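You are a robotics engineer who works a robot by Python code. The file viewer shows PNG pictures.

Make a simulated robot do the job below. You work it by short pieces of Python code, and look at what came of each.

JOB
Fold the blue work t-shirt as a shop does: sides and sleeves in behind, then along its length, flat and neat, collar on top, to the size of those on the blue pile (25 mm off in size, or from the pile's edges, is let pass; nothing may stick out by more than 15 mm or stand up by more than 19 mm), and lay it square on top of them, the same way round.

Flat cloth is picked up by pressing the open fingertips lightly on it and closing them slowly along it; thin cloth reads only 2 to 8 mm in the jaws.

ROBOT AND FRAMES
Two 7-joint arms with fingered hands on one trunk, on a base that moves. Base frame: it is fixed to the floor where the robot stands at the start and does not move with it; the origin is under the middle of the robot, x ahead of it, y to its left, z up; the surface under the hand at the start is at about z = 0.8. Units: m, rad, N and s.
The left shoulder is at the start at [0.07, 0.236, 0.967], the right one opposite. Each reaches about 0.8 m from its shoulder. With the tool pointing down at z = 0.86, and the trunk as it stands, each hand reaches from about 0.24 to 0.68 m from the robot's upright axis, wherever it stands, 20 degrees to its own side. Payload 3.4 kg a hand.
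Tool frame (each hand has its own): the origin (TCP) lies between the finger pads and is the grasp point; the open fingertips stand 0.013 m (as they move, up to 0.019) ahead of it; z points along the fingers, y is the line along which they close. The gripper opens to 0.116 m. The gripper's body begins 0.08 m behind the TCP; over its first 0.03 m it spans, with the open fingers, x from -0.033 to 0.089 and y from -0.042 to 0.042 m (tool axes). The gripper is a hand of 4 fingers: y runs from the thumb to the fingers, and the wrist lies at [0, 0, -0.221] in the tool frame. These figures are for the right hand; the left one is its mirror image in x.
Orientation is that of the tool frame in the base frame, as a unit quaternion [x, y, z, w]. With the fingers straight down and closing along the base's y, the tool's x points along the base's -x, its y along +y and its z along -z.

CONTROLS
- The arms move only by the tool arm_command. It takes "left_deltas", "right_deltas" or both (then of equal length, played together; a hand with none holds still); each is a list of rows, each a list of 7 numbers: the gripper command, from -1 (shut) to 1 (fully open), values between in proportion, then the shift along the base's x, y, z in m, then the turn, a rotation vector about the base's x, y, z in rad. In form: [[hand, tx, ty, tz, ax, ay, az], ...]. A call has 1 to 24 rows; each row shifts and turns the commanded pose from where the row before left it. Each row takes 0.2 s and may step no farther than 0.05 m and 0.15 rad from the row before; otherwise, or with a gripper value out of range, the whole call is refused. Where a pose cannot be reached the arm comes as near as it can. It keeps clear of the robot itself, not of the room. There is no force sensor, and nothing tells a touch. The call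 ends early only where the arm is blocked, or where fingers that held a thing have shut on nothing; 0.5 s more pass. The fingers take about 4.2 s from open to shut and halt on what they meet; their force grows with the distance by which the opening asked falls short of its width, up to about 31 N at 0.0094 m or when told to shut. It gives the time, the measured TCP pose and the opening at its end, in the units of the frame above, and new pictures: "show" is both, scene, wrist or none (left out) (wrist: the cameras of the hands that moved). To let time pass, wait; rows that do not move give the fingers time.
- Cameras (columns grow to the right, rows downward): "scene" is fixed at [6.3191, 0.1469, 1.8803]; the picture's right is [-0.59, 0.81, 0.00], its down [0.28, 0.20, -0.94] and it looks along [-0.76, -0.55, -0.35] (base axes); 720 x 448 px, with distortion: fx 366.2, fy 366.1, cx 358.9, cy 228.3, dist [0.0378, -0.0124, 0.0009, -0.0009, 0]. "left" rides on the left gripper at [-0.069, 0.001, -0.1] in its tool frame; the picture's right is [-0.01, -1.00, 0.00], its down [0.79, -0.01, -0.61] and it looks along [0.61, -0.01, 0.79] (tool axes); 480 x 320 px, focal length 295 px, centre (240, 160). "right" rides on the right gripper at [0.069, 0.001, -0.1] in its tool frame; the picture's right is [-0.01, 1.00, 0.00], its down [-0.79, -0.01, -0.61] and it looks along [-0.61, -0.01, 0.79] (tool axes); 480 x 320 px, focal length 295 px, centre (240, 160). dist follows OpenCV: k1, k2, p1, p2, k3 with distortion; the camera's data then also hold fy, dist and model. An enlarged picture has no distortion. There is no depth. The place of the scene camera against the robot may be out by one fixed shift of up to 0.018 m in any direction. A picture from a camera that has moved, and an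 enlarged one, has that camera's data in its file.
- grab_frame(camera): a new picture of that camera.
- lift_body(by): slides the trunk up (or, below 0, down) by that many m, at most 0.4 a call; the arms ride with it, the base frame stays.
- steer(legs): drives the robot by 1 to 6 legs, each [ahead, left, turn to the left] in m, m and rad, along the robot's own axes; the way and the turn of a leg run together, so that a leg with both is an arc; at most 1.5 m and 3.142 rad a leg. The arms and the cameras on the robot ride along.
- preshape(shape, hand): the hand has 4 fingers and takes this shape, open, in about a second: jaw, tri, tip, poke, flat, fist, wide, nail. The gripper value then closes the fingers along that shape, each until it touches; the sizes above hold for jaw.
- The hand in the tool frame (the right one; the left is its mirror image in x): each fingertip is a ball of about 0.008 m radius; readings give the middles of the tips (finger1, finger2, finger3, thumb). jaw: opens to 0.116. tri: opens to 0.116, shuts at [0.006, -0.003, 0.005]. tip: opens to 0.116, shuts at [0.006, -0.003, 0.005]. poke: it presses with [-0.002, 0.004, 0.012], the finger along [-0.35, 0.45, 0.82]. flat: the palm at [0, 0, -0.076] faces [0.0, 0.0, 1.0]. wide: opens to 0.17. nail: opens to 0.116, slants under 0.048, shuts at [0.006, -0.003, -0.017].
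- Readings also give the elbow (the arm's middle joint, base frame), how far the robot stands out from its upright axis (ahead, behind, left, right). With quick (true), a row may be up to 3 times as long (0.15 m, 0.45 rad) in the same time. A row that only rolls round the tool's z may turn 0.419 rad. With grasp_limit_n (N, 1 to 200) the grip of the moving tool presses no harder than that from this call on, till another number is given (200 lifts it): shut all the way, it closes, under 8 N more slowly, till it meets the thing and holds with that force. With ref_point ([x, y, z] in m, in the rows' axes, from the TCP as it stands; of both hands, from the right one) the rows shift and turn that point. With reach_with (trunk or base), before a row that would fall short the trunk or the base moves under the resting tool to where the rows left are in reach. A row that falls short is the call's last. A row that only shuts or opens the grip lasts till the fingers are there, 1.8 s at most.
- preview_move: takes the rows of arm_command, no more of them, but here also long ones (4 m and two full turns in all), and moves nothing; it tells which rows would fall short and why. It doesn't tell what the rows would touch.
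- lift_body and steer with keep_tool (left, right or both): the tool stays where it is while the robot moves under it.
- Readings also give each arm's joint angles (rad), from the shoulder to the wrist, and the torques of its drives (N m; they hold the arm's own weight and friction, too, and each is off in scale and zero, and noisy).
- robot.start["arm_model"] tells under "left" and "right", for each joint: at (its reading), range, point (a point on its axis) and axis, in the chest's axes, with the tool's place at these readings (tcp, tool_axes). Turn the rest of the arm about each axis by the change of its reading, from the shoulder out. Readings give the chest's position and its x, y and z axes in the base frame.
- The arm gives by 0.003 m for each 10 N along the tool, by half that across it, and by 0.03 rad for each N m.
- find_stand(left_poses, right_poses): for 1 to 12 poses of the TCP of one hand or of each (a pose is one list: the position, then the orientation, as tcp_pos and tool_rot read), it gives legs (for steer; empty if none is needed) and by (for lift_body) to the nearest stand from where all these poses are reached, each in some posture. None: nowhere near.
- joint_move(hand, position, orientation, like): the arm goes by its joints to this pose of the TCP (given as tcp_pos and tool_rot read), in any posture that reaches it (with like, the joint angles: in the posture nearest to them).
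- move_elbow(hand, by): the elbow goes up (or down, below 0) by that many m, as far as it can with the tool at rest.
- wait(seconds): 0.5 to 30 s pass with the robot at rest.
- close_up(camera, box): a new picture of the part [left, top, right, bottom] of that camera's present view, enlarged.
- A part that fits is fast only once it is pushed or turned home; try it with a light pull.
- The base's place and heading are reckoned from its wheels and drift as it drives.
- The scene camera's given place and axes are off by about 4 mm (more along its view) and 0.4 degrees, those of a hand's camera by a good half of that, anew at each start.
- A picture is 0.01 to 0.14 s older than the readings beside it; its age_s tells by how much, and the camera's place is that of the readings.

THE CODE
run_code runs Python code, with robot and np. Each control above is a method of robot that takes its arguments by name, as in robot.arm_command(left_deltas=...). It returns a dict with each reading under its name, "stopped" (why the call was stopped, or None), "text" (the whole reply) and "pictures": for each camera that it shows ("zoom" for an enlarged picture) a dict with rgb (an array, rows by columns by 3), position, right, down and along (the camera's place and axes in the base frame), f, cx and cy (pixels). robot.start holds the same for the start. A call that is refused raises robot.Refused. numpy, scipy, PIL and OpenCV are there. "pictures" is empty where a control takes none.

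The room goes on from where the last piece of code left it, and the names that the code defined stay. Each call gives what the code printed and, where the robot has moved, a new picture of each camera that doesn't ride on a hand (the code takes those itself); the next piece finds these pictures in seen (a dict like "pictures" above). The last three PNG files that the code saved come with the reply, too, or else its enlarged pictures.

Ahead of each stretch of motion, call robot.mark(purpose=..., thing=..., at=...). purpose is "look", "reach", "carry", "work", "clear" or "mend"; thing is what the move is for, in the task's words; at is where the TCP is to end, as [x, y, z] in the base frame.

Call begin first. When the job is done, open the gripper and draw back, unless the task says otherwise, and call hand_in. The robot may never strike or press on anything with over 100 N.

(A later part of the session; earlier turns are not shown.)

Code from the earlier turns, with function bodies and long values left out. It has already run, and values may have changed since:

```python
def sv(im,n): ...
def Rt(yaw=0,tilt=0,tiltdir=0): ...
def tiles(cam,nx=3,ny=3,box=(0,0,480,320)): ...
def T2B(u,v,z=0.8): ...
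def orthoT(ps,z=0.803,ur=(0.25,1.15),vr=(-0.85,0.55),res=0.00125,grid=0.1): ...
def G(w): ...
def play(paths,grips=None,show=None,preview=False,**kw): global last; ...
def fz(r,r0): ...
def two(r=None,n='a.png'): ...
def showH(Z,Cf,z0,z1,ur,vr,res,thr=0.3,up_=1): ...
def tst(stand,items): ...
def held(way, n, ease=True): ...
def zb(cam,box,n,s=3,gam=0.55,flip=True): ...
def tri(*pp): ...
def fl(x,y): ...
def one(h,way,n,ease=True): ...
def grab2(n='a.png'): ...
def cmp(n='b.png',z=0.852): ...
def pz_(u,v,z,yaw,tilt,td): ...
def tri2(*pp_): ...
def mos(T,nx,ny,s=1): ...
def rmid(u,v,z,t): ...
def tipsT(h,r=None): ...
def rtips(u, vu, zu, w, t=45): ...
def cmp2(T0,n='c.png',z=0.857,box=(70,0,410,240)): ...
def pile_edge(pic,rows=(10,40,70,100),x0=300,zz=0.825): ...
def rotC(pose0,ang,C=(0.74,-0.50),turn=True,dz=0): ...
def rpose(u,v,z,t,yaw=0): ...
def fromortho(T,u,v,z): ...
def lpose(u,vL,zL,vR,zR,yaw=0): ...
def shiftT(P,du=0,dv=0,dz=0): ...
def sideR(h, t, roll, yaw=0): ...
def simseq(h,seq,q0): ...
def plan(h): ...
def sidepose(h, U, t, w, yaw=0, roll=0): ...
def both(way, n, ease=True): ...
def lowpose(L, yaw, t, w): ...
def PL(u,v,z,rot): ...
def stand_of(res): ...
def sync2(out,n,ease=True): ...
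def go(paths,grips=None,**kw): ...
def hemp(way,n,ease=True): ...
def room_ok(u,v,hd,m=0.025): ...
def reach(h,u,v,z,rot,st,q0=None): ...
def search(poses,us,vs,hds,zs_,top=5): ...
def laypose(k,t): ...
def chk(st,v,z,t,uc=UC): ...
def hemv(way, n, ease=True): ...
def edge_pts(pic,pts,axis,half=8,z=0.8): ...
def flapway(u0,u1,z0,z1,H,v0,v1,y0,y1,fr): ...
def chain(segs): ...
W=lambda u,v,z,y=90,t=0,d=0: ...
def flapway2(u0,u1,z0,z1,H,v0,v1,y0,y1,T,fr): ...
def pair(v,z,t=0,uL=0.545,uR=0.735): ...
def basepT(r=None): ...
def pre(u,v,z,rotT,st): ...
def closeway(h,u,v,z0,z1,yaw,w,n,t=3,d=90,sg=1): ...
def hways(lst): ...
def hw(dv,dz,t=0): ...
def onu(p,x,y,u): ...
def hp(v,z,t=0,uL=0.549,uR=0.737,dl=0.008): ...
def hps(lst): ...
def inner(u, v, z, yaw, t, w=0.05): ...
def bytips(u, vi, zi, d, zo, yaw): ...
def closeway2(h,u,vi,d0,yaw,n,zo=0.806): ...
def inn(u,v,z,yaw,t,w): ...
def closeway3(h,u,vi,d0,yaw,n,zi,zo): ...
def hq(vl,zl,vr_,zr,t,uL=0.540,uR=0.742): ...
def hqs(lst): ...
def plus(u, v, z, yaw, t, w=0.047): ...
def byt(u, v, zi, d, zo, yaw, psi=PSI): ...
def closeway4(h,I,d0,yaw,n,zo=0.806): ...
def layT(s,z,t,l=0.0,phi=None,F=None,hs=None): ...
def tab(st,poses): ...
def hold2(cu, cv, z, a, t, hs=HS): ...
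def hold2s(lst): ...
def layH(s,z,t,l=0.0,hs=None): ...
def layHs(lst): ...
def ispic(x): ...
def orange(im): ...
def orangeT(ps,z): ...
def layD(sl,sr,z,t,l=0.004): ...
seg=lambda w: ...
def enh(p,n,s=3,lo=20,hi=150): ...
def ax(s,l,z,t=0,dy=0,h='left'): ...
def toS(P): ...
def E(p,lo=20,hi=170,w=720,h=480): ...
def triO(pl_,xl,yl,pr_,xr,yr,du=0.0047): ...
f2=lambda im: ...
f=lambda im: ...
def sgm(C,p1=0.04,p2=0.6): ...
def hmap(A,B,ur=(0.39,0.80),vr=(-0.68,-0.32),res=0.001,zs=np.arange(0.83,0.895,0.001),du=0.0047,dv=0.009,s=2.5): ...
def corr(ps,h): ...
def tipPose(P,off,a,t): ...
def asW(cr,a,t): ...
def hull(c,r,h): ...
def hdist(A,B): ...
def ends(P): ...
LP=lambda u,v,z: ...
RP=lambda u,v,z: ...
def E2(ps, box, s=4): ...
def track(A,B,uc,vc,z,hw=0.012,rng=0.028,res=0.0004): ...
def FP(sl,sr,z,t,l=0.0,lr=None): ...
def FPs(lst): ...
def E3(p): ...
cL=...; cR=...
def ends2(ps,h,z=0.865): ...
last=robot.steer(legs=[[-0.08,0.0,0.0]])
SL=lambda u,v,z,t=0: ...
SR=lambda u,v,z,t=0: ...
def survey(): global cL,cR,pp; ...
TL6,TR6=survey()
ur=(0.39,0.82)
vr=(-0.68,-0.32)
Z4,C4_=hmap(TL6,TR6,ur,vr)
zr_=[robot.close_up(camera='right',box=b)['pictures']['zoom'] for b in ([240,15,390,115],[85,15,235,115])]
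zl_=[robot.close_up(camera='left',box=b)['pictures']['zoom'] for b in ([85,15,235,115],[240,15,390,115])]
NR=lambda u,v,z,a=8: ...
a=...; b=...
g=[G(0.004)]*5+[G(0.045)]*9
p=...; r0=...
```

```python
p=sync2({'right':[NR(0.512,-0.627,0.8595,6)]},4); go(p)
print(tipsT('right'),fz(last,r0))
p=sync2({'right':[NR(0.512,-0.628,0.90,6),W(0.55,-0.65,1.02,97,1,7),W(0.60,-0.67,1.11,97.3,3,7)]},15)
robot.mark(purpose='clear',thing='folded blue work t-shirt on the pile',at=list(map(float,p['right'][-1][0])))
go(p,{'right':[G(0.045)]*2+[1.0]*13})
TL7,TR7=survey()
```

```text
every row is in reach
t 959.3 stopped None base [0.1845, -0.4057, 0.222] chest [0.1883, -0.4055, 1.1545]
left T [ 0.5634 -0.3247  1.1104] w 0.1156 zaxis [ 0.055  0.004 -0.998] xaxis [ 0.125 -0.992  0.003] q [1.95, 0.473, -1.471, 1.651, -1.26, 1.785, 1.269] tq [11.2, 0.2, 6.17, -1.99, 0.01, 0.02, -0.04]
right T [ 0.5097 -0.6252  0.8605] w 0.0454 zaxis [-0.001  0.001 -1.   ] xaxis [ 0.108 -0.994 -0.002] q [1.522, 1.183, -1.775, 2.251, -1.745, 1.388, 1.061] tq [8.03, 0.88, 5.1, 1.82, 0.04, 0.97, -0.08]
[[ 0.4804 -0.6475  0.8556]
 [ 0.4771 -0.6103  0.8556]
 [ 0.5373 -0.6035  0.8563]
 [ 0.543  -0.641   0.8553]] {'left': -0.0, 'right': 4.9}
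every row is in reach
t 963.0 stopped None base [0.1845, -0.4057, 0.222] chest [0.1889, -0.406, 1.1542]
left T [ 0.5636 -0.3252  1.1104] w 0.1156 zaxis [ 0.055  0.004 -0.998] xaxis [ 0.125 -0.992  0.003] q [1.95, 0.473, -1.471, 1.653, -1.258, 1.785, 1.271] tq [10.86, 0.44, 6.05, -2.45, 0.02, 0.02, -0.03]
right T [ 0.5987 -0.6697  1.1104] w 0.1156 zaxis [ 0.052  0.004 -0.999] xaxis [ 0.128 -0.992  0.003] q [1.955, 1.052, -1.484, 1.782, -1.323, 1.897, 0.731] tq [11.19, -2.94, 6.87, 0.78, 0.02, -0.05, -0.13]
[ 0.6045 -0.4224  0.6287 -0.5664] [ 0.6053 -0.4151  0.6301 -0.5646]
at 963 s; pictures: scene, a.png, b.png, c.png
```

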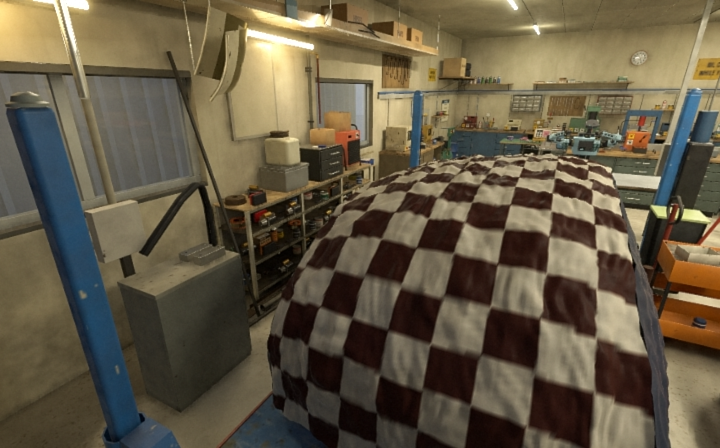

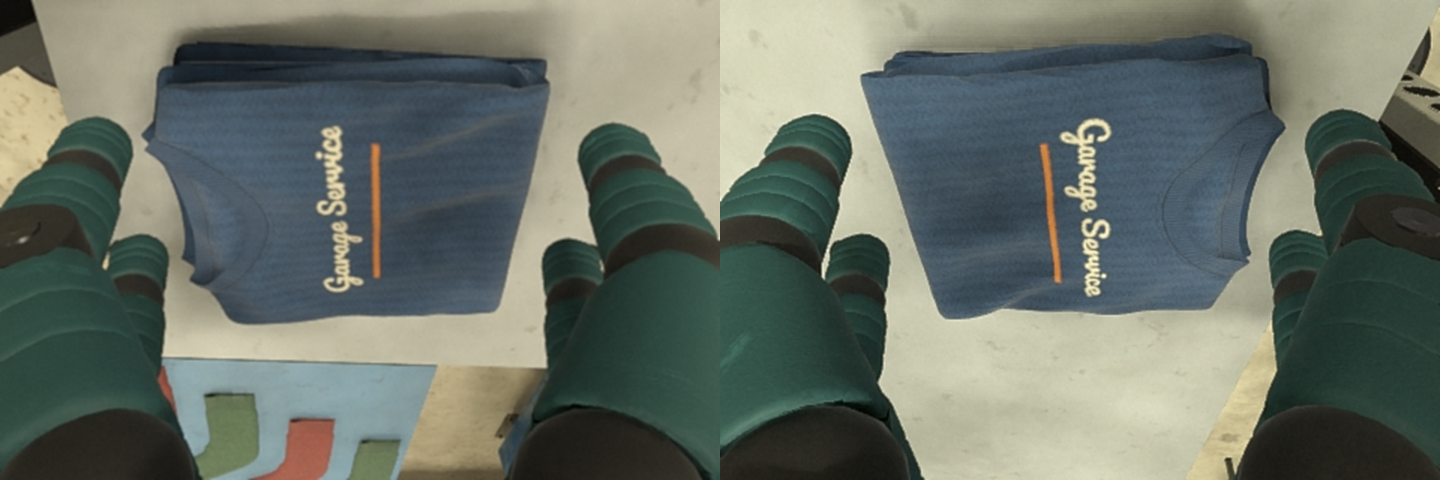

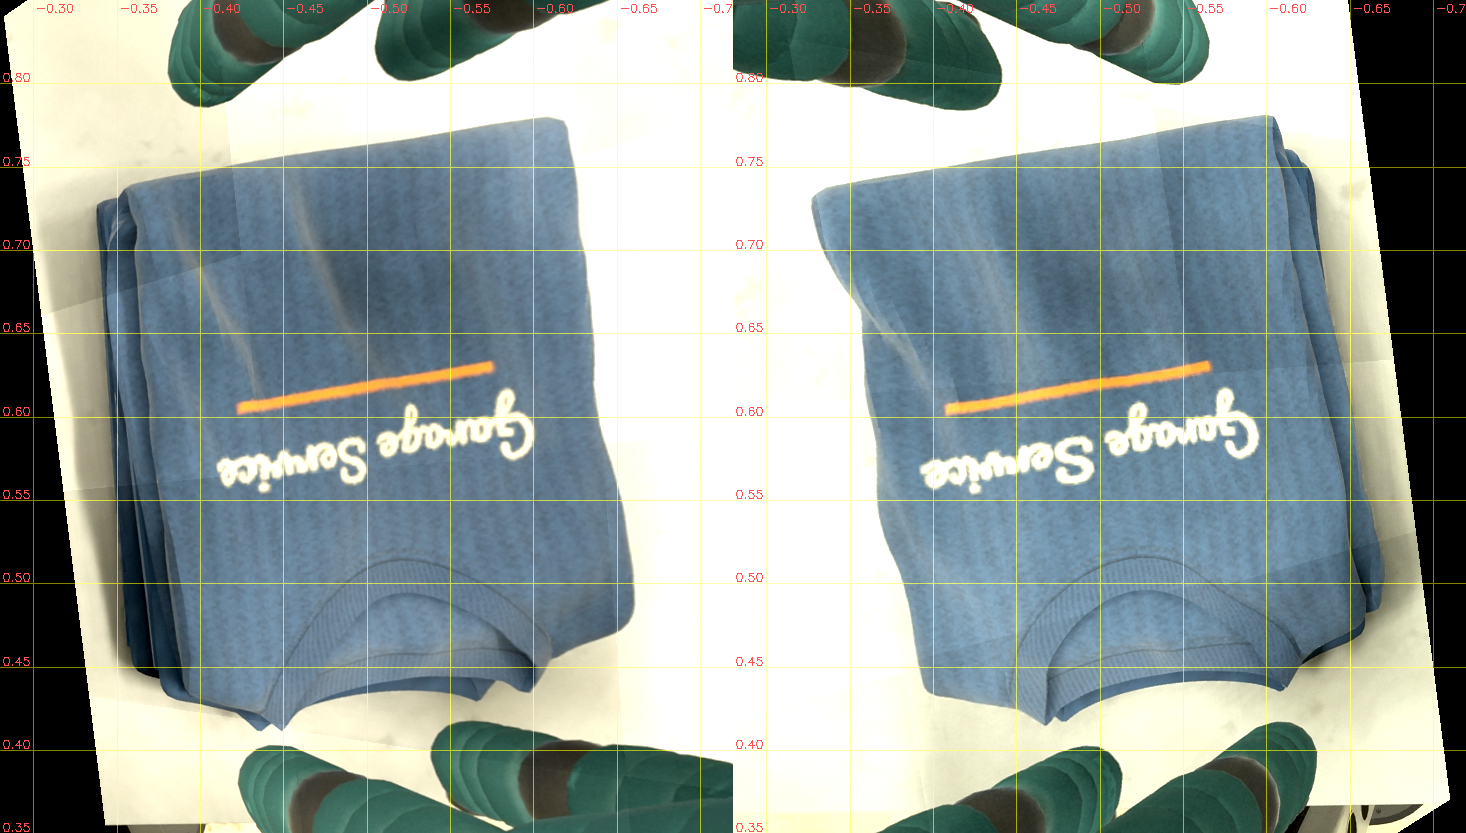

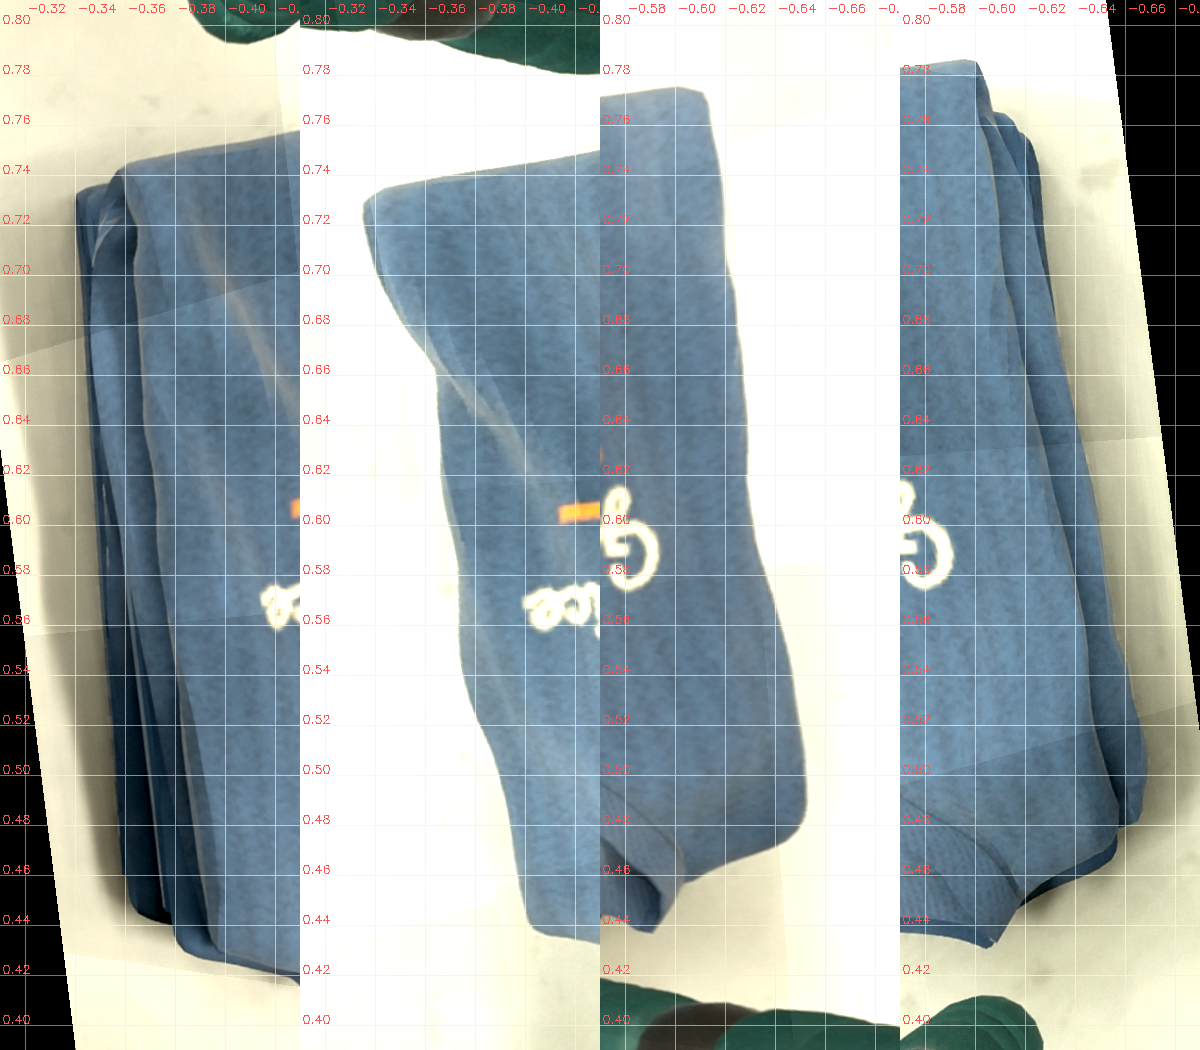

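```python
ur=(0.39,0.82); vr=(-0.68,-0.32)
Z5,C5_=hmap(TL7,TR7,ur,vr)
sv(showH(Z5,C5_,0.845,0.89,ur,vr,0.001,0.25,2),'a.png')
zr_=[robot.close_up(camera='right',box=b)['pictures']['zoom'] for b in ([240,15,390,115],[85,15,235,115])]
zl_=[robot.close_up(camera='left',box=b)['pictures']['zoom'] for b in ([85,15,235,115],[240,15,390,115])]
sv(np.vstack([np.hstack([E(zr_[1]),E(zr_[0])]),np.hstack([E(zl_[0]),E(zl_[1])])]),'c.png')
b=basepT(); st=(b[0],b[1],b[2],1.154)
tab(st,[[('left',0.70,-0.39,0.865,Rt(98,t,8)),('right',0.745,-0.57,0.865,Rt(98,t,8))] for t in (0,5,10,15,20)])
```

```text
(np.float64(0.12624193162332117), np.float64(-0.42742919261558715), np.float64(4.719663051904275), 1.154) True -- 0.60/0.54 | 0.37/0.55 0.67/0.52 | 0.43/0.54 0.75/0.51 | 0.48/0.52 0.81/0.49 | 0.51/0.51 0.87/0.47
at 963 s; pictures: a.png, c.png
```

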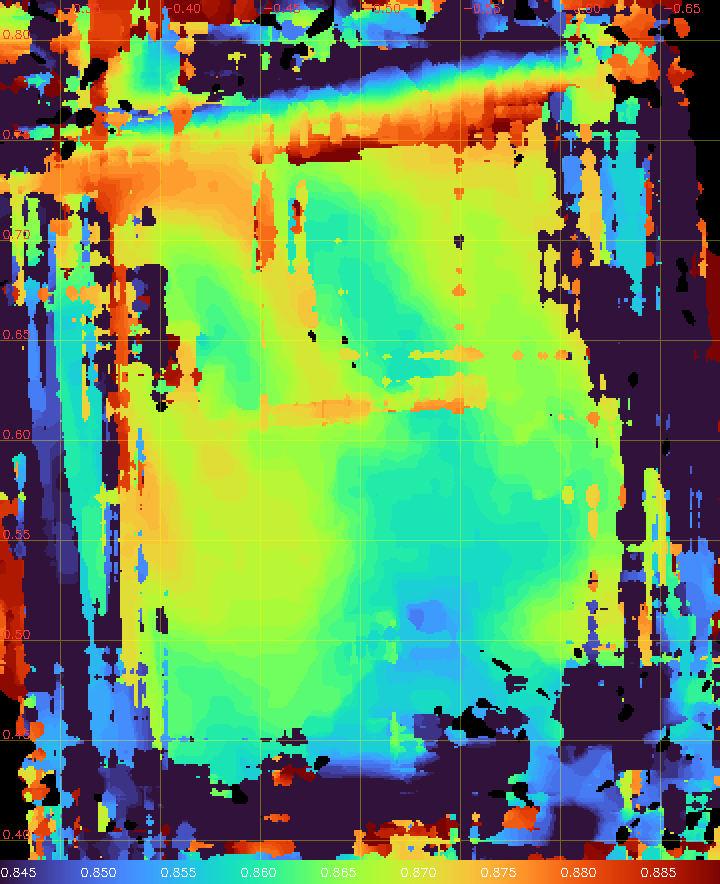

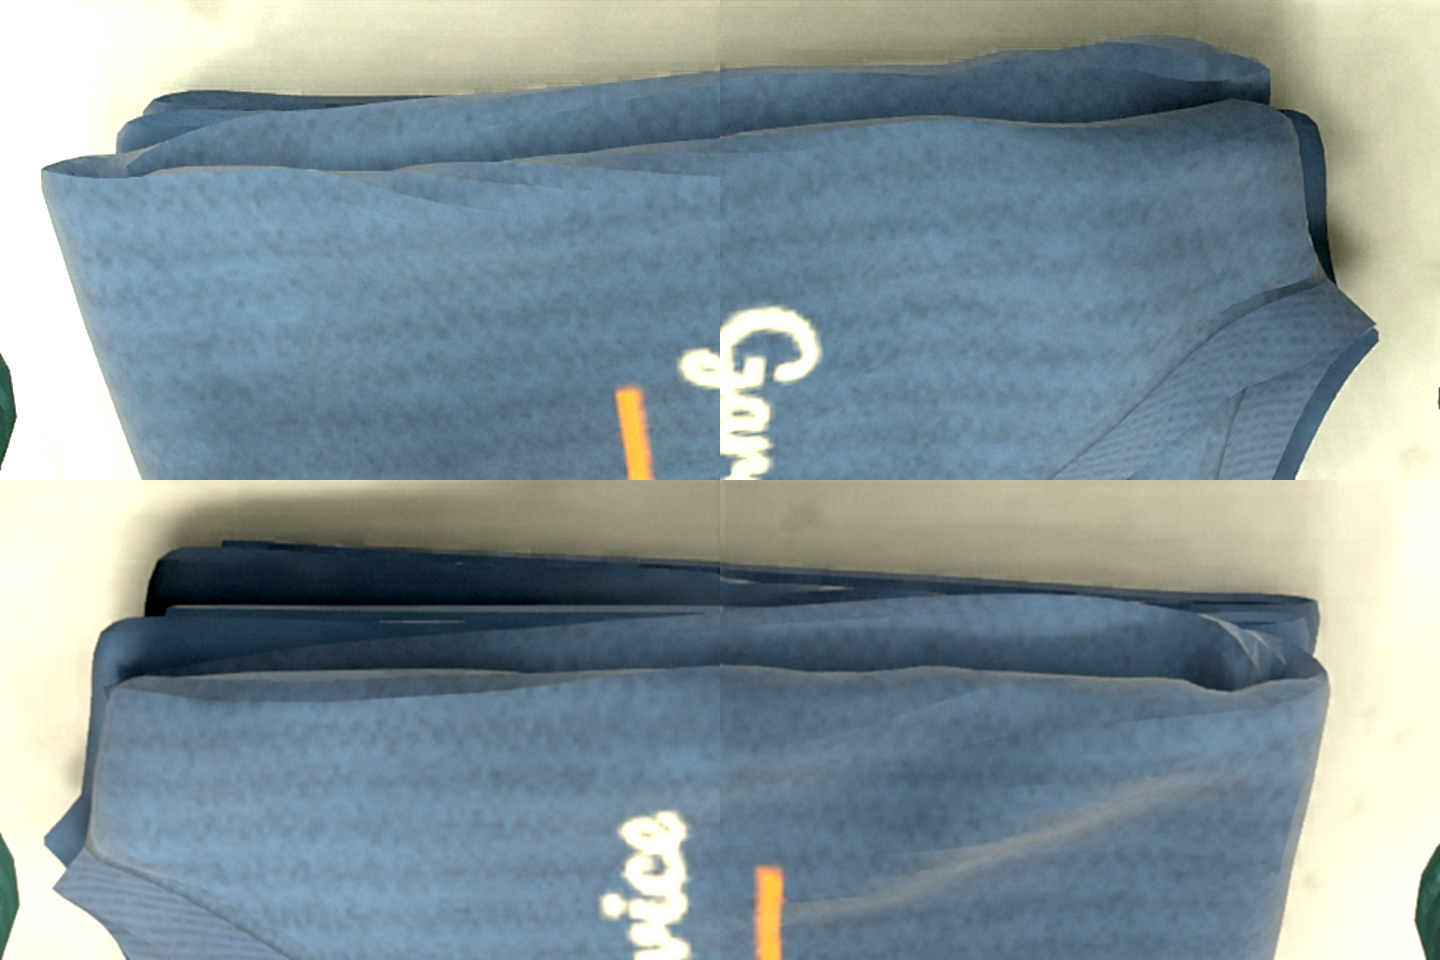

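```python
PL=lambda u,v,z,a=8:W(u,v,z,90+a,0,a)
robot.mark(purpose='reach',thing='far fold of the folded blue t-shirt (press flat)',at=list(map(float,T2B(0.683,-0.578,0.861))))
p=sync2({'left':[PL(0.645,-0.385,0.96),PL(0.659,-0.402,0.895)],'right':[PL(0.672,-0.595,0.96),PL(0.683,-0.578,0.895)]},9)
if go(p):
    r0=last
    robot.mark(purpose='work',thing='far fold of the folded blue t-shirt (press flat)',at=list(map(float,T2B(0.683,-0.580,0.86))))
    p=chain([({'left':[PL(0.659,-0.402,0.8605)],'right':[PL(0.683,-0.578,0.8605)]},4,True),({'left':[PL(0.6575,-0.391,0.8595)],'right':[PL(0.683,-0.580,0.860)]},5,True)])
    go(p)
    print(tipsT('left'),tipsT('right'),fz(last,r0))
    pp=grab2()
    A=tiles('left'); B=tiles('right')
    ims=[orthoT(corr(A,'left'),0.85,(0.55,0.80),(-0.52,-0.32),0.0004,0.02),orthoT(corr(B,'right'),0.85,(0.55,0.80),(-0.66,-0.46),0.0004,0.02)]
    sv(f(np.hstack(ims)),'b.png')
```

```text
every row is in reach
t 965.3 stopped None base [0.1845, -0.4057, 0.222] chest [0.19, -0.406, 1.1543]
left T [ 0.6579 -0.4022  0.8955] w 0.1156 zaxis [ 0.001 -0.001 -1.   ] xaxis [ 0.137 -0.991  0.002] q [1.573, 0.066, -1.698, 1.094, -1.515, 1.454, 1.08] tq [13.0, -0.2, 5.52, -0.93, -0.02, -0.04, 0.0]
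right T [ 0.6819 -0.5777  0.8952] w 0.1156 zaxis [ 0.003 -0.003 -1.   ] xaxis [ 0.144 -0.99   0.003] q [1.573, 0.677, -1.682, 1.457, -1.564, 1.461, 0.719] tq [14.46, -0.23, 7.04, 2.02, -0.11, 0.0, -0.05]
every row is in reach
t 967.5 stopped None base [0.1845, -0.4057, 0.222] chest [0.1887, -0.4063, 1.1543]
left T [ 0.6559 -0.3929  0.8617] w 0.1159 zaxis [ 0.007 -0.004 -1.   ] xaxis [ 0.137 -0.991  0.005] q [1.518, 0.093, -1.73, 1.108, -1.548, 1.391, 1.075] tq [11.87, 1.68, 3.35, -1.16, -0.35, 0.58, 0.03]
right T [ 0.6822 -0.5791  0.8619] w 0.1156 zaxis [ 0.004 -0.001 -1.   ] xaxis [ 0.144 -0.99   0.002] q [1.513, 0.665, -1.702, 1.428, -1.599, 1.398, 0.709] tq [12.51, 0.1, 5.31, 1.45, -0.28, 0.37, -0.12]
[[ 0.5879 -0.3832  0.8564]
 [ 0.5931 -0.42    0.8564]
 [ 0.7242 -0.4028  0.8569]
 [ 0.7195 -0.3645  0.8565]] [[ 0.6196 -0.6072  0.8562]
 [ 0.6146 -0.57    0.8566]
 [ 0.7448 -0.5508  0.8579]
 [ 0.7499 -0.5883  0.857 ]] {'left': 4.0, 'right': 4.6}
at 968 s; pictures: scene, a.png, b.png
```

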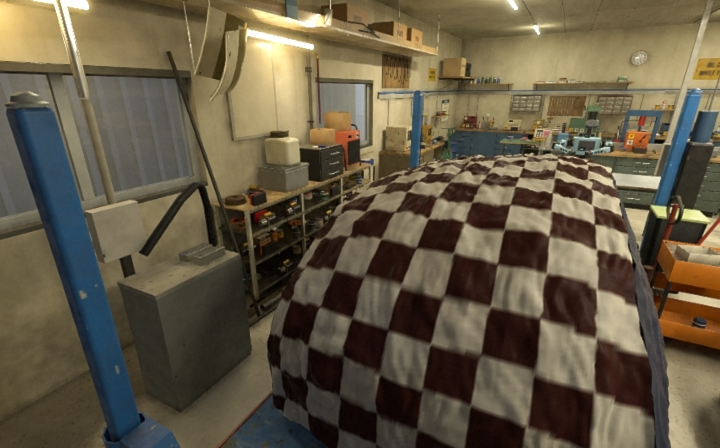

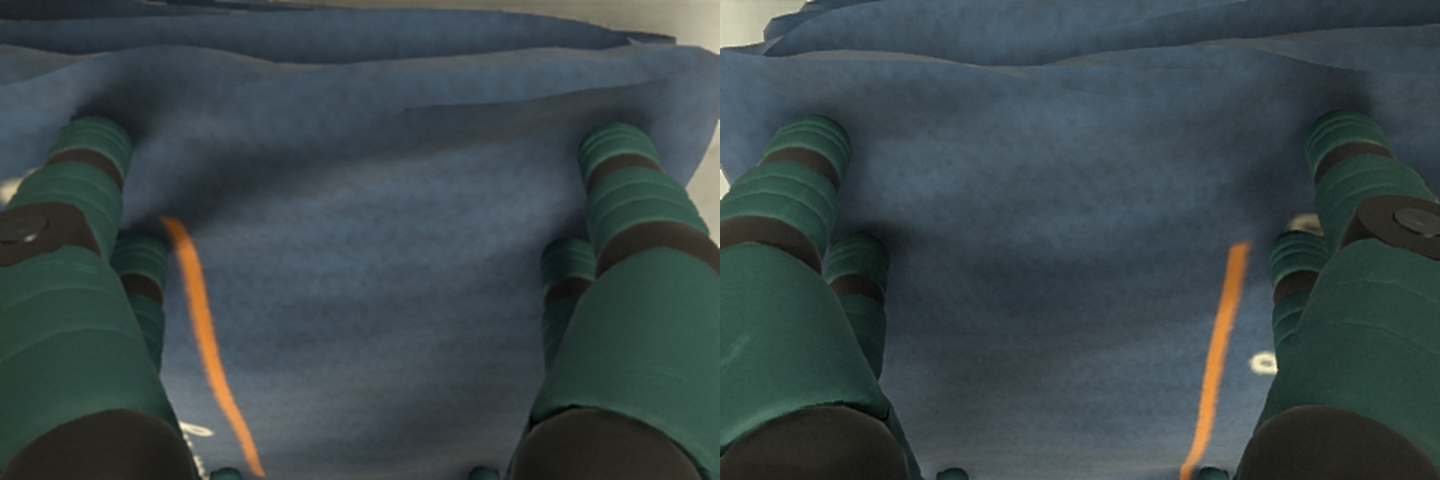

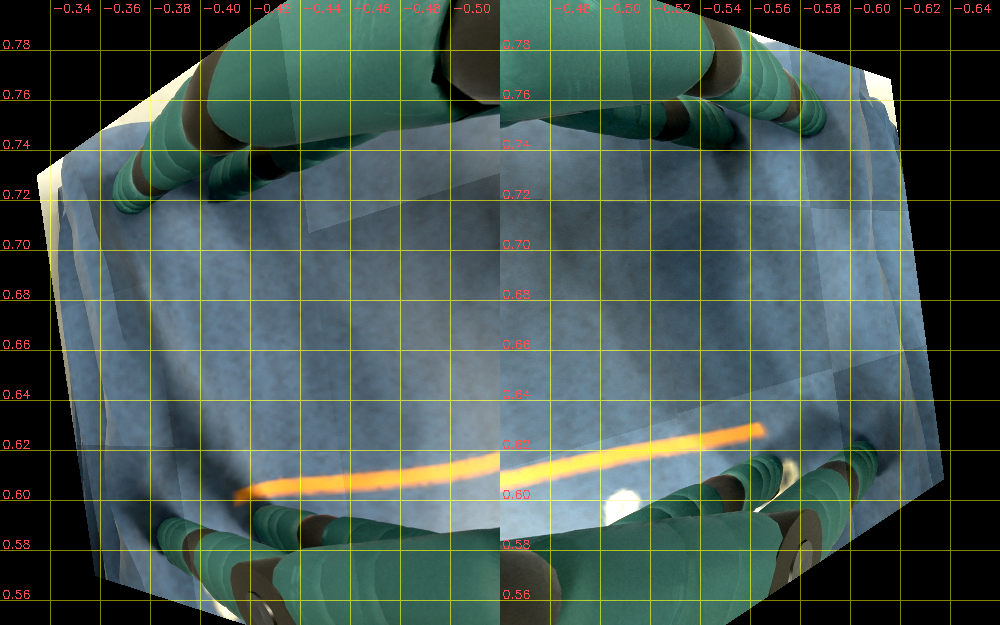

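```python
robot.mark(purpose='work',thing='middle of the far fold of the blue t-shirt (press flat)',at=list(map(float,T2B(0.670,-0.474,0.8605))))
s1={'left':[PL(0.657,-0.391,0.895),PL(0.63,-0.35,0.98),W(0.59,-0.29,1.07,97.5,2,7)],
    'right':[PL(0.683,-0.58,0.895),PL(0.678,-0.54,0.905),PL(0.671,-0.474,0.895)]}
s2={'left':[W(0.575,-0.28,1.10,97.3,3,7)],'right':[PL(0.671,-0.474,0.8605)]}
s3={'left':[W(0.575,-0.28,1.10,97.3,3,7)],'right':[PL(0.671,-0.474,0.860)]}
p=chain([(s1,10,True),(s2,4,True),(s3,3,False)])
if go(p):
    print(tipsT('right'))
    p=sync2({'left':[W(0.573,-0.285,1.10,97.3,3,7),W(0.57,-0.30,1.105,97.3,3,7),W(0.565,-0.325,1.11,97.3,3,7)],
             'right':[PL(0.671,-0.475,0.90),W(0.64,-0.57,1.02,97.5,1,7),W(0.60,-0.67,1.11,97.3,3,7)]},12)
    robot.mark(purpose='clear',thing='folded blue work t-shirt on the pile',at=list(map(float,p['right'][-1][0])))
    go(p)
    TL8_,TR8_=survey()
    Z6,C6_=hmap(TL8_,TR8_,ur,vr)
    sv(showH(Z6,C6_,0.845,0.89,ur,vr,0.001,0.25,2),'h.png')
```

```text
every row is in reach
t 972.6 stopped None base [0.1845, -0.4057, 0.222] chest [0.1888, -0.405, 1.1544]
left T [ 0.5741 -0.2803  1.1004] w 0.1156 zaxis [ 0.054  0.008 -0.999] xaxis [ 0.125 -0.992 -0.001] q [1.943, 0.592, -1.504, 1.686, -1.281, 1.78, 1.175] tq [10.63, -0.72, 5.97, -2.2, -0.03, -0.09, -0.02]
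right T [ 0.67   -0.4727  0.8613] w 0.1156 zaxis [ 0.    -0.003 -1.   ] xaxis [ 0.144 -0.99   0.003] q [1.515, 0.386, -1.712, 1.318, -1.585, 1.401, 0.874] tq [14.41, -1.04, 5.91, 1.5, -0.09, 0.06, -0.16]
[[ 0.608  -0.501   0.8577]
 [ 0.6023 -0.4636  0.8563]
 [ 0.7338 -0.4443  0.8561]
 [ 0.7377 -0.4818  0.8561]]
every row is in reach
t 976.1 stopped None base [0.1845, -0.4057, 0.222] chest [0.1889, -0.4062, 1.1543]
left T [ 0.564  -0.3266  1.1098] w 0.1156 zaxis [ 0.054  0.008 -0.999] xaxis [ 0.125 -0.992 -0.001] q [1.96, 0.466, -1.485, 1.648, -1.253, 1.778, 1.269] tq [10.75, 0.5, 6.02, -2.13, -0.03, -0.05, -0.01]
right T [ 0.5989 -0.6702  1.1101] w 0.1152 zaxis [ 0.049  0.007 -0.999] xaxis [ 0.127 -0.992 -0.   ] q [1.922, 1.051, -1.445, 1.778, -1.335, 1.913, 0.735] tq [10.64, -3.0, 6.67, 0.65, -0.04, 0.05, -0.08]
[ 0.6045 -0.4135  0.6291 -0.5638] [ 0.6052 -0.4144  0.6311 -0.5649]
at 976 s; pictures: scene, b.png, c.png, h.png
```

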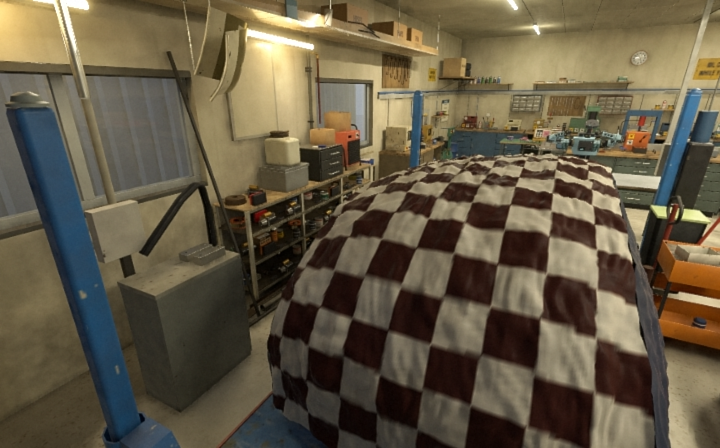

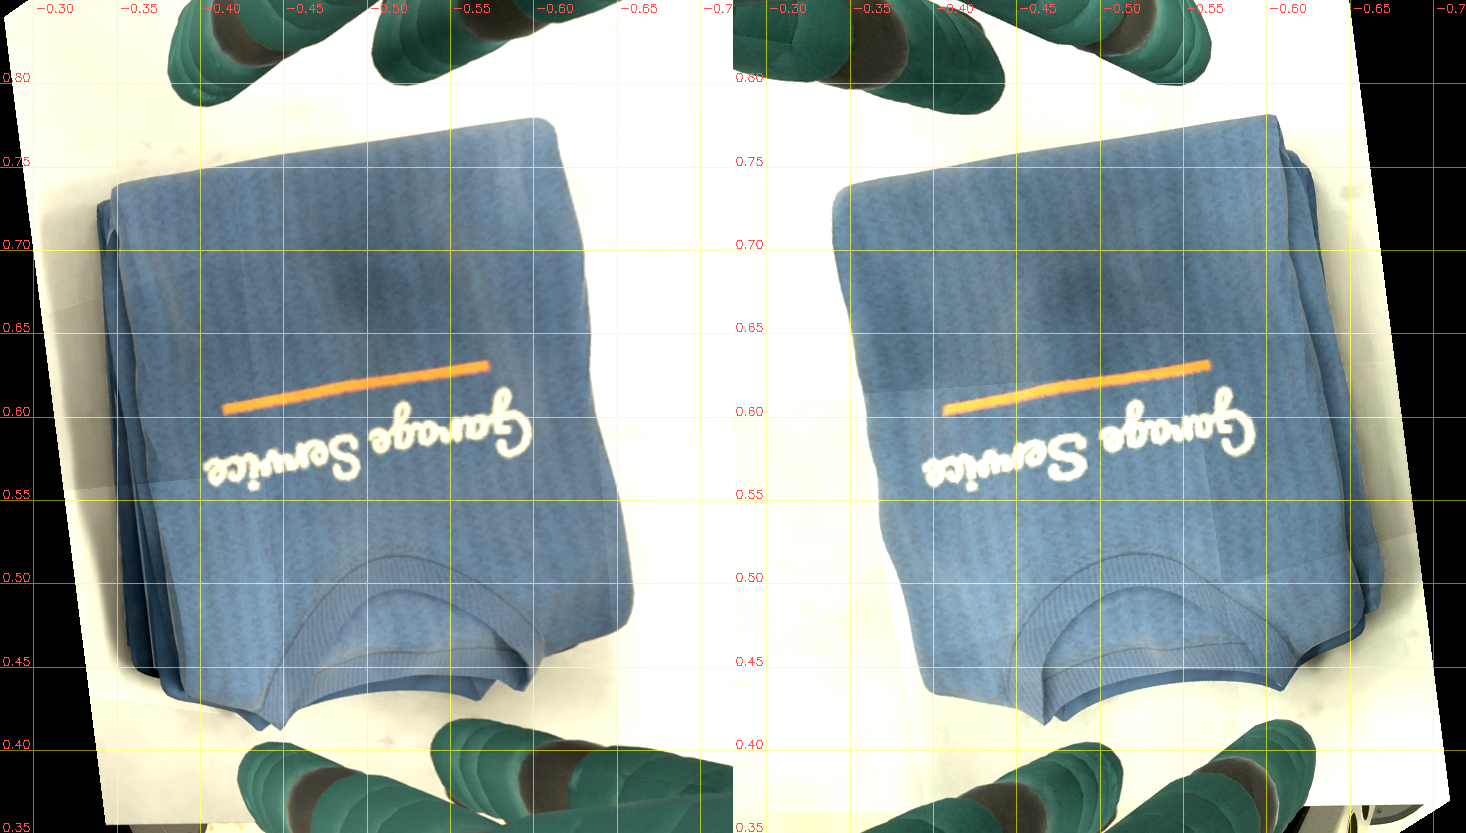

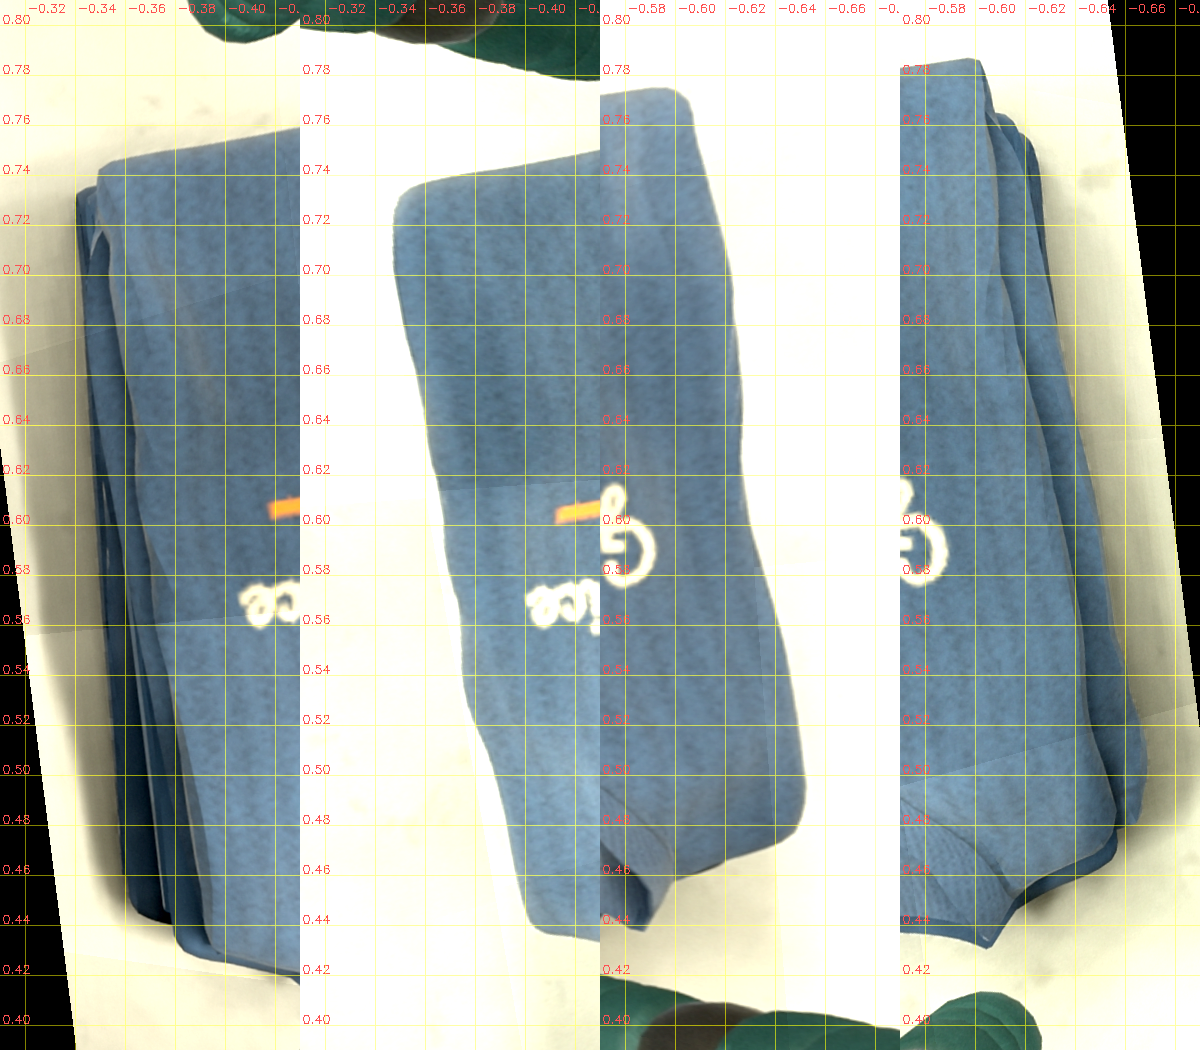

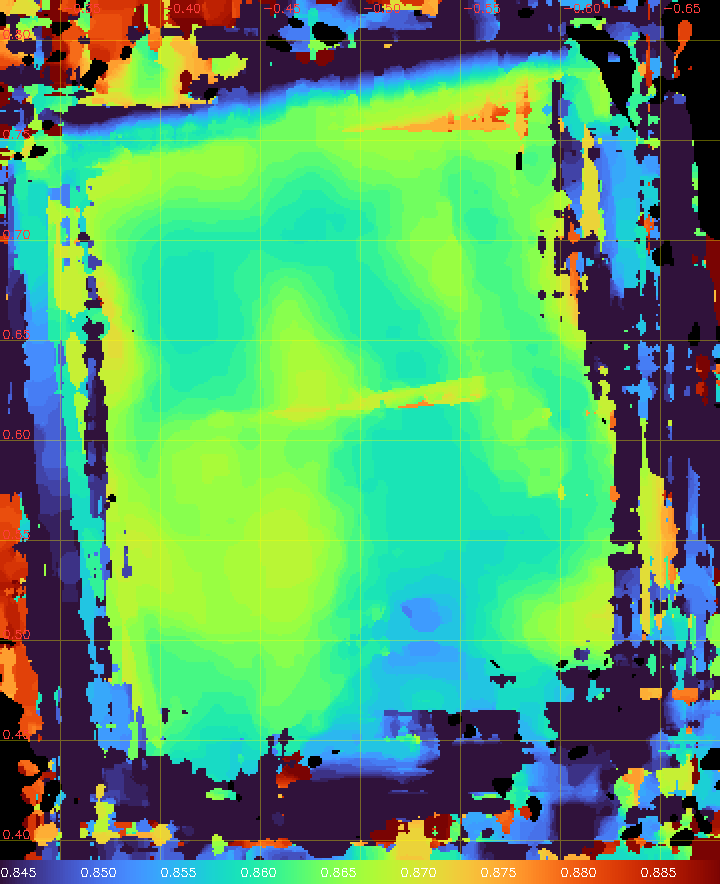

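```python
robot.mark(purpose='reach',thing='hem corner of the folded blue t-shirt (pat it in)',at=list(map(float,T2B(0.523,-0.70,0.846))))
p=sync2({'right':[PL(0.545,-0.70,0.98,8),PL(0.523,-0.703,0.90,8),PL(0.523,-0.703,0.85,8)]},17)
if go(p,{'right':G(0.026)}):
    print(tipsT('right'))
    pp=grab2()
    B=tiles('right'); TRk=B
    ims=[orthoT(corr(TR8_,'right'),z,(0.44,0.62),(-0.69,-0.60),0.00025,0.01) for z in (0.84,)]+[orthoT(corr(B,'right'),z,(0.44,0.62),(-0.69,-0.60),0.00025,0.01) for z in (0.83,0.84,0.85)]
    sv(f(np.hstack(ims)),'b.png')
    z1=robot.close_up(camera='right',box=[90,90,390,290])['pictures']['zoom']; enh(z1,'c.png',3,15,150)
```

```text
every row is in reach
t 980.1 stopped None base [0.1845, -0.4057, 0.222] chest [0.1885, -0.4064, 1.1542]
left T [ 0.5641 -0.326   1.1095] w 0.1156 zaxis [ 0.054  0.008 -0.999] xaxis [ 0.125 -0.992 -0.001] q [1.96, 0.469, -1.485, 1.648, -1.253, 1.78, 1.267] tq [10.95, 0.21, 5.83, -1.97, 0.01, 0.04, -0.05]
right T [ 0.5215 -0.7023  0.8504] w 0.0248 zaxis [ 0.001 -0.001 -1.   ] xaxis [ 0.144 -0.99   0.002] q [1.454, 1.398, -1.73, 2.194, -1.756, 1.36, 0.756] tq [7.03, -0.26, 6.26, 2.55, -0.09, -0.04, -0.11]
[[ 0.5021 -0.7237  0.8453]
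 [ 0.4978 -0.6876  0.846 ]
 [ 0.5407 -0.6801  0.846 ]
 [ 0.545  -0.7179  0.8453]]
at 980 s; pictures: scene, a.png, b.png, c.png
```

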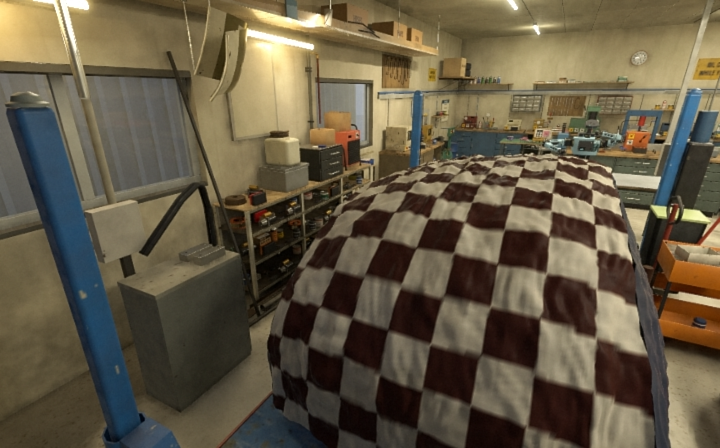

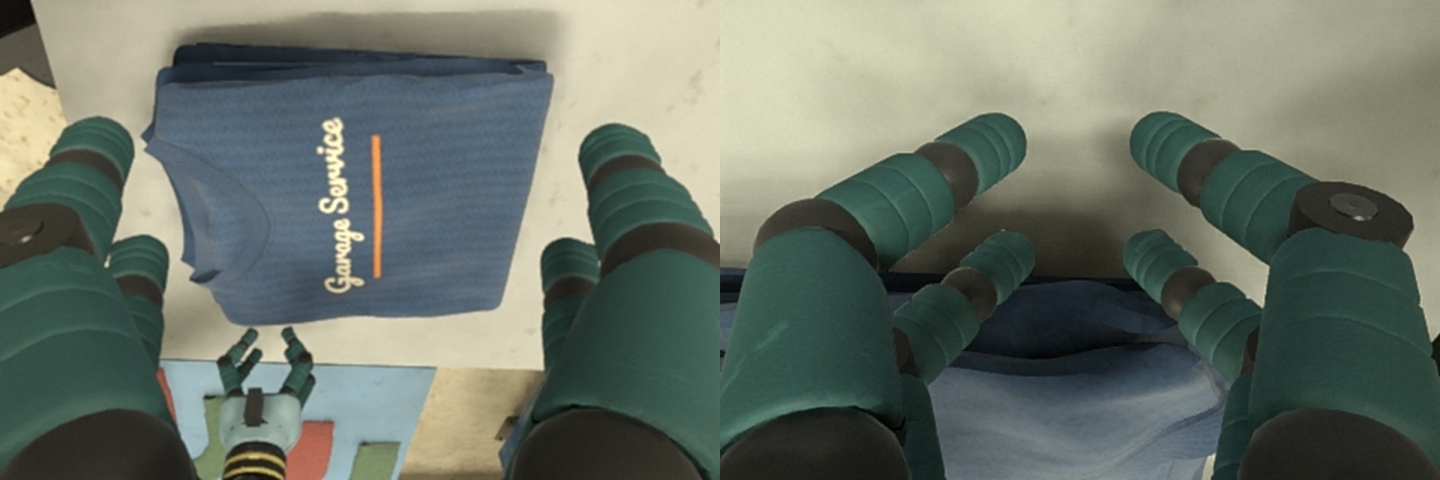

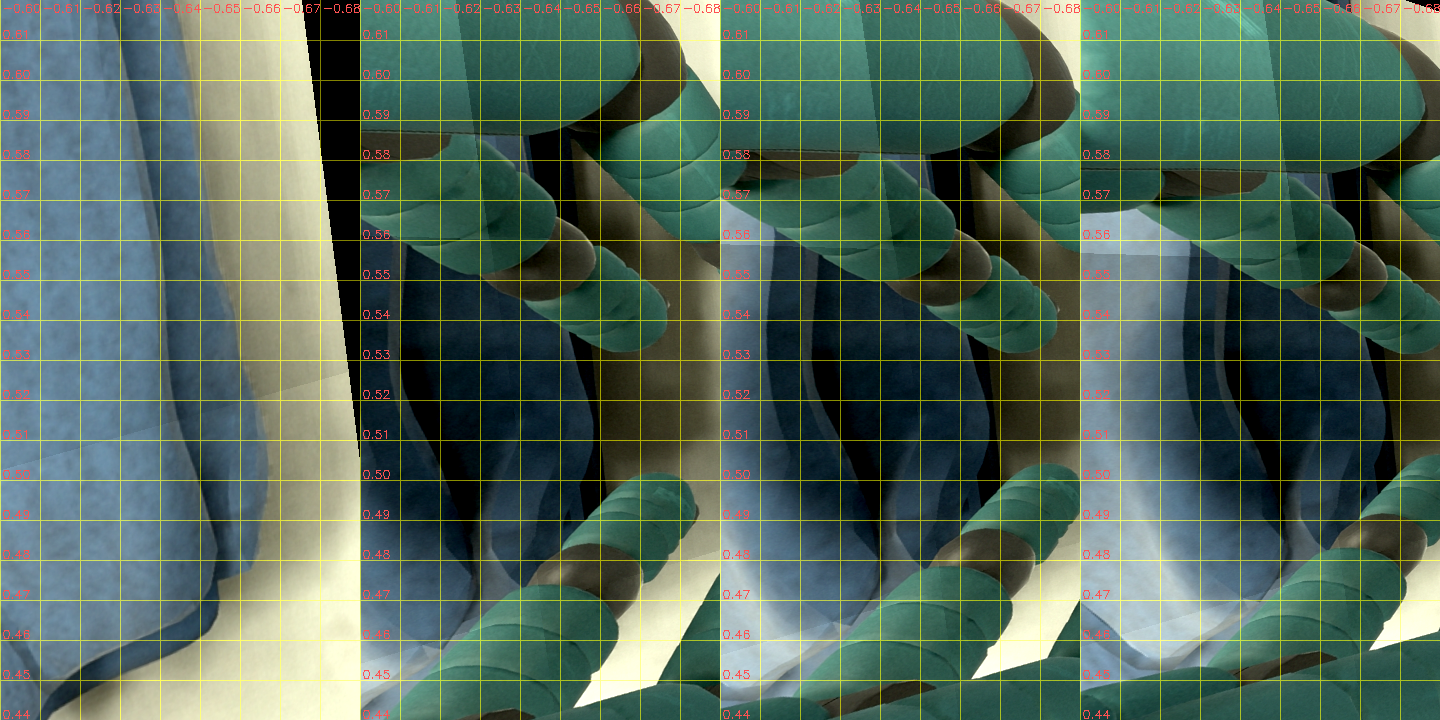

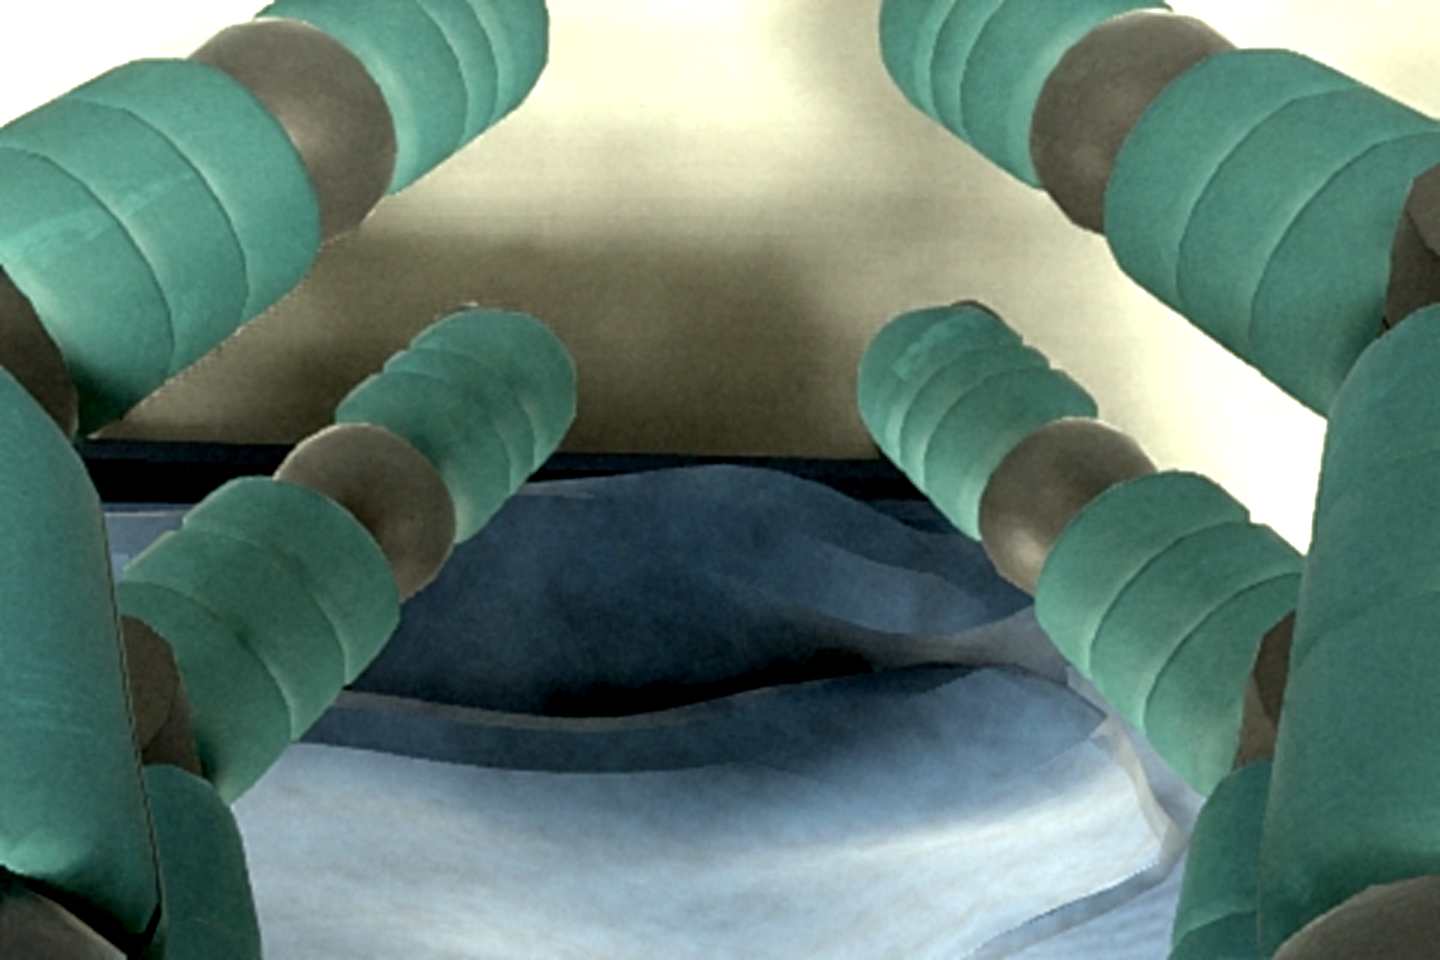

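```python
robot.mark(purpose='work',thing='hem corner of the folded blue t-shirt (pat it in)',at=list(map(float,T2B(0.52,-0.666,0.8465))))
p=sync2({'right':[PL(0.525,-0.697,0.8455,8),PL(0.521,-0.666,0.8465,8)]},7); go(p)
print(tipsT('right'))
pa=robot.grab_frame(camera='right')['pictures']['right']; pb=robot.grab_frame(camera='left')['pictures']['left']
p=sync2({'right':[PL(0.524,-0.688,0.849,8),PL(0.53,-0.695,0.90,8),PL(0.54,-0.69,0.97,8)]},7); go(p)
pp=grab2()
B=tiles('right')
ims=[orthoT(corr(x,'right'),z,(0.44,0.62),(-0.69,-0.60),0.00025,0.01) for z in (0.84,0.86) for x in (TR8_,B)]
sv(f(np.hstack(ims)),'b.png')
two({'pictures':{'left':pb,'right':pa}},'c.png')
```

```text
every row is in reach
t 982.0 stopped None base [0.1845, -0.4057, 0.222] chest [0.1886, -0.4066, 1.1542]
left T [ 0.5642 -0.3261  1.1095] w 0.1156 zaxis [ 0.054  0.008 -0.999] xaxis [ 0.125 -0.992 -0.001] q [1.96, 0.469, -1.485, 1.648, -1.253, 1.78, 1.267] tq [10.56, 0.28, 6.3, -1.99, 0.01, 0.01, 0.01]
right T [ 0.5196 -0.6667  0.8469] w 0.0248 zaxis [ 0.003 -0.003 -1.   ] xaxis [ 0.144 -0.99   0.003] q [1.499, 1.29, -1.791, 2.21, -1.768, 1.353, 0.885] tq [8.01, -1.18, 6.67, 3.83, 0.18, -0.39, -0.09]
[[ 0.5002 -0.6881  0.8418]
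 [ 0.4958 -0.652   0.8425]
 [ 0.5387 -0.6445  0.8425]
 [ 0.5431 -0.6823  0.8418]]
every row is in reach
t 984.0 stopped None base [0.1845, -0.4057, 0.222] chest [0.1886, -0.4063, 1.1542]
left T [ 0.5641 -0.3259  1.1095] w 0.1156 zaxis [ 0.054  0.008 -0.999] xaxis [ 0.125 -0.992 -0.001] q [1.96, 0.469, -1.485, 1.648, -1.253, 1.78, 1.267] tq [10.93, 0.6, 6.1, -2.17, -0.03, -0.04, -0.02]
right T [ 0.5387 -0.6901  0.97  ] w 0.0248 zaxis [ 0.001 -0.001 -1.   ] xaxis [ 0.144 -0.99   0.002] q [1.684, 1.346, -1.562, 2.164, -1.489, 1.655, 0.763] tq [8.8, -2.02, 6.86, 1.15, 0.07, 0.19, -0.14]
at 984 s; pictures: scene, a.png, b.png, c.png
```

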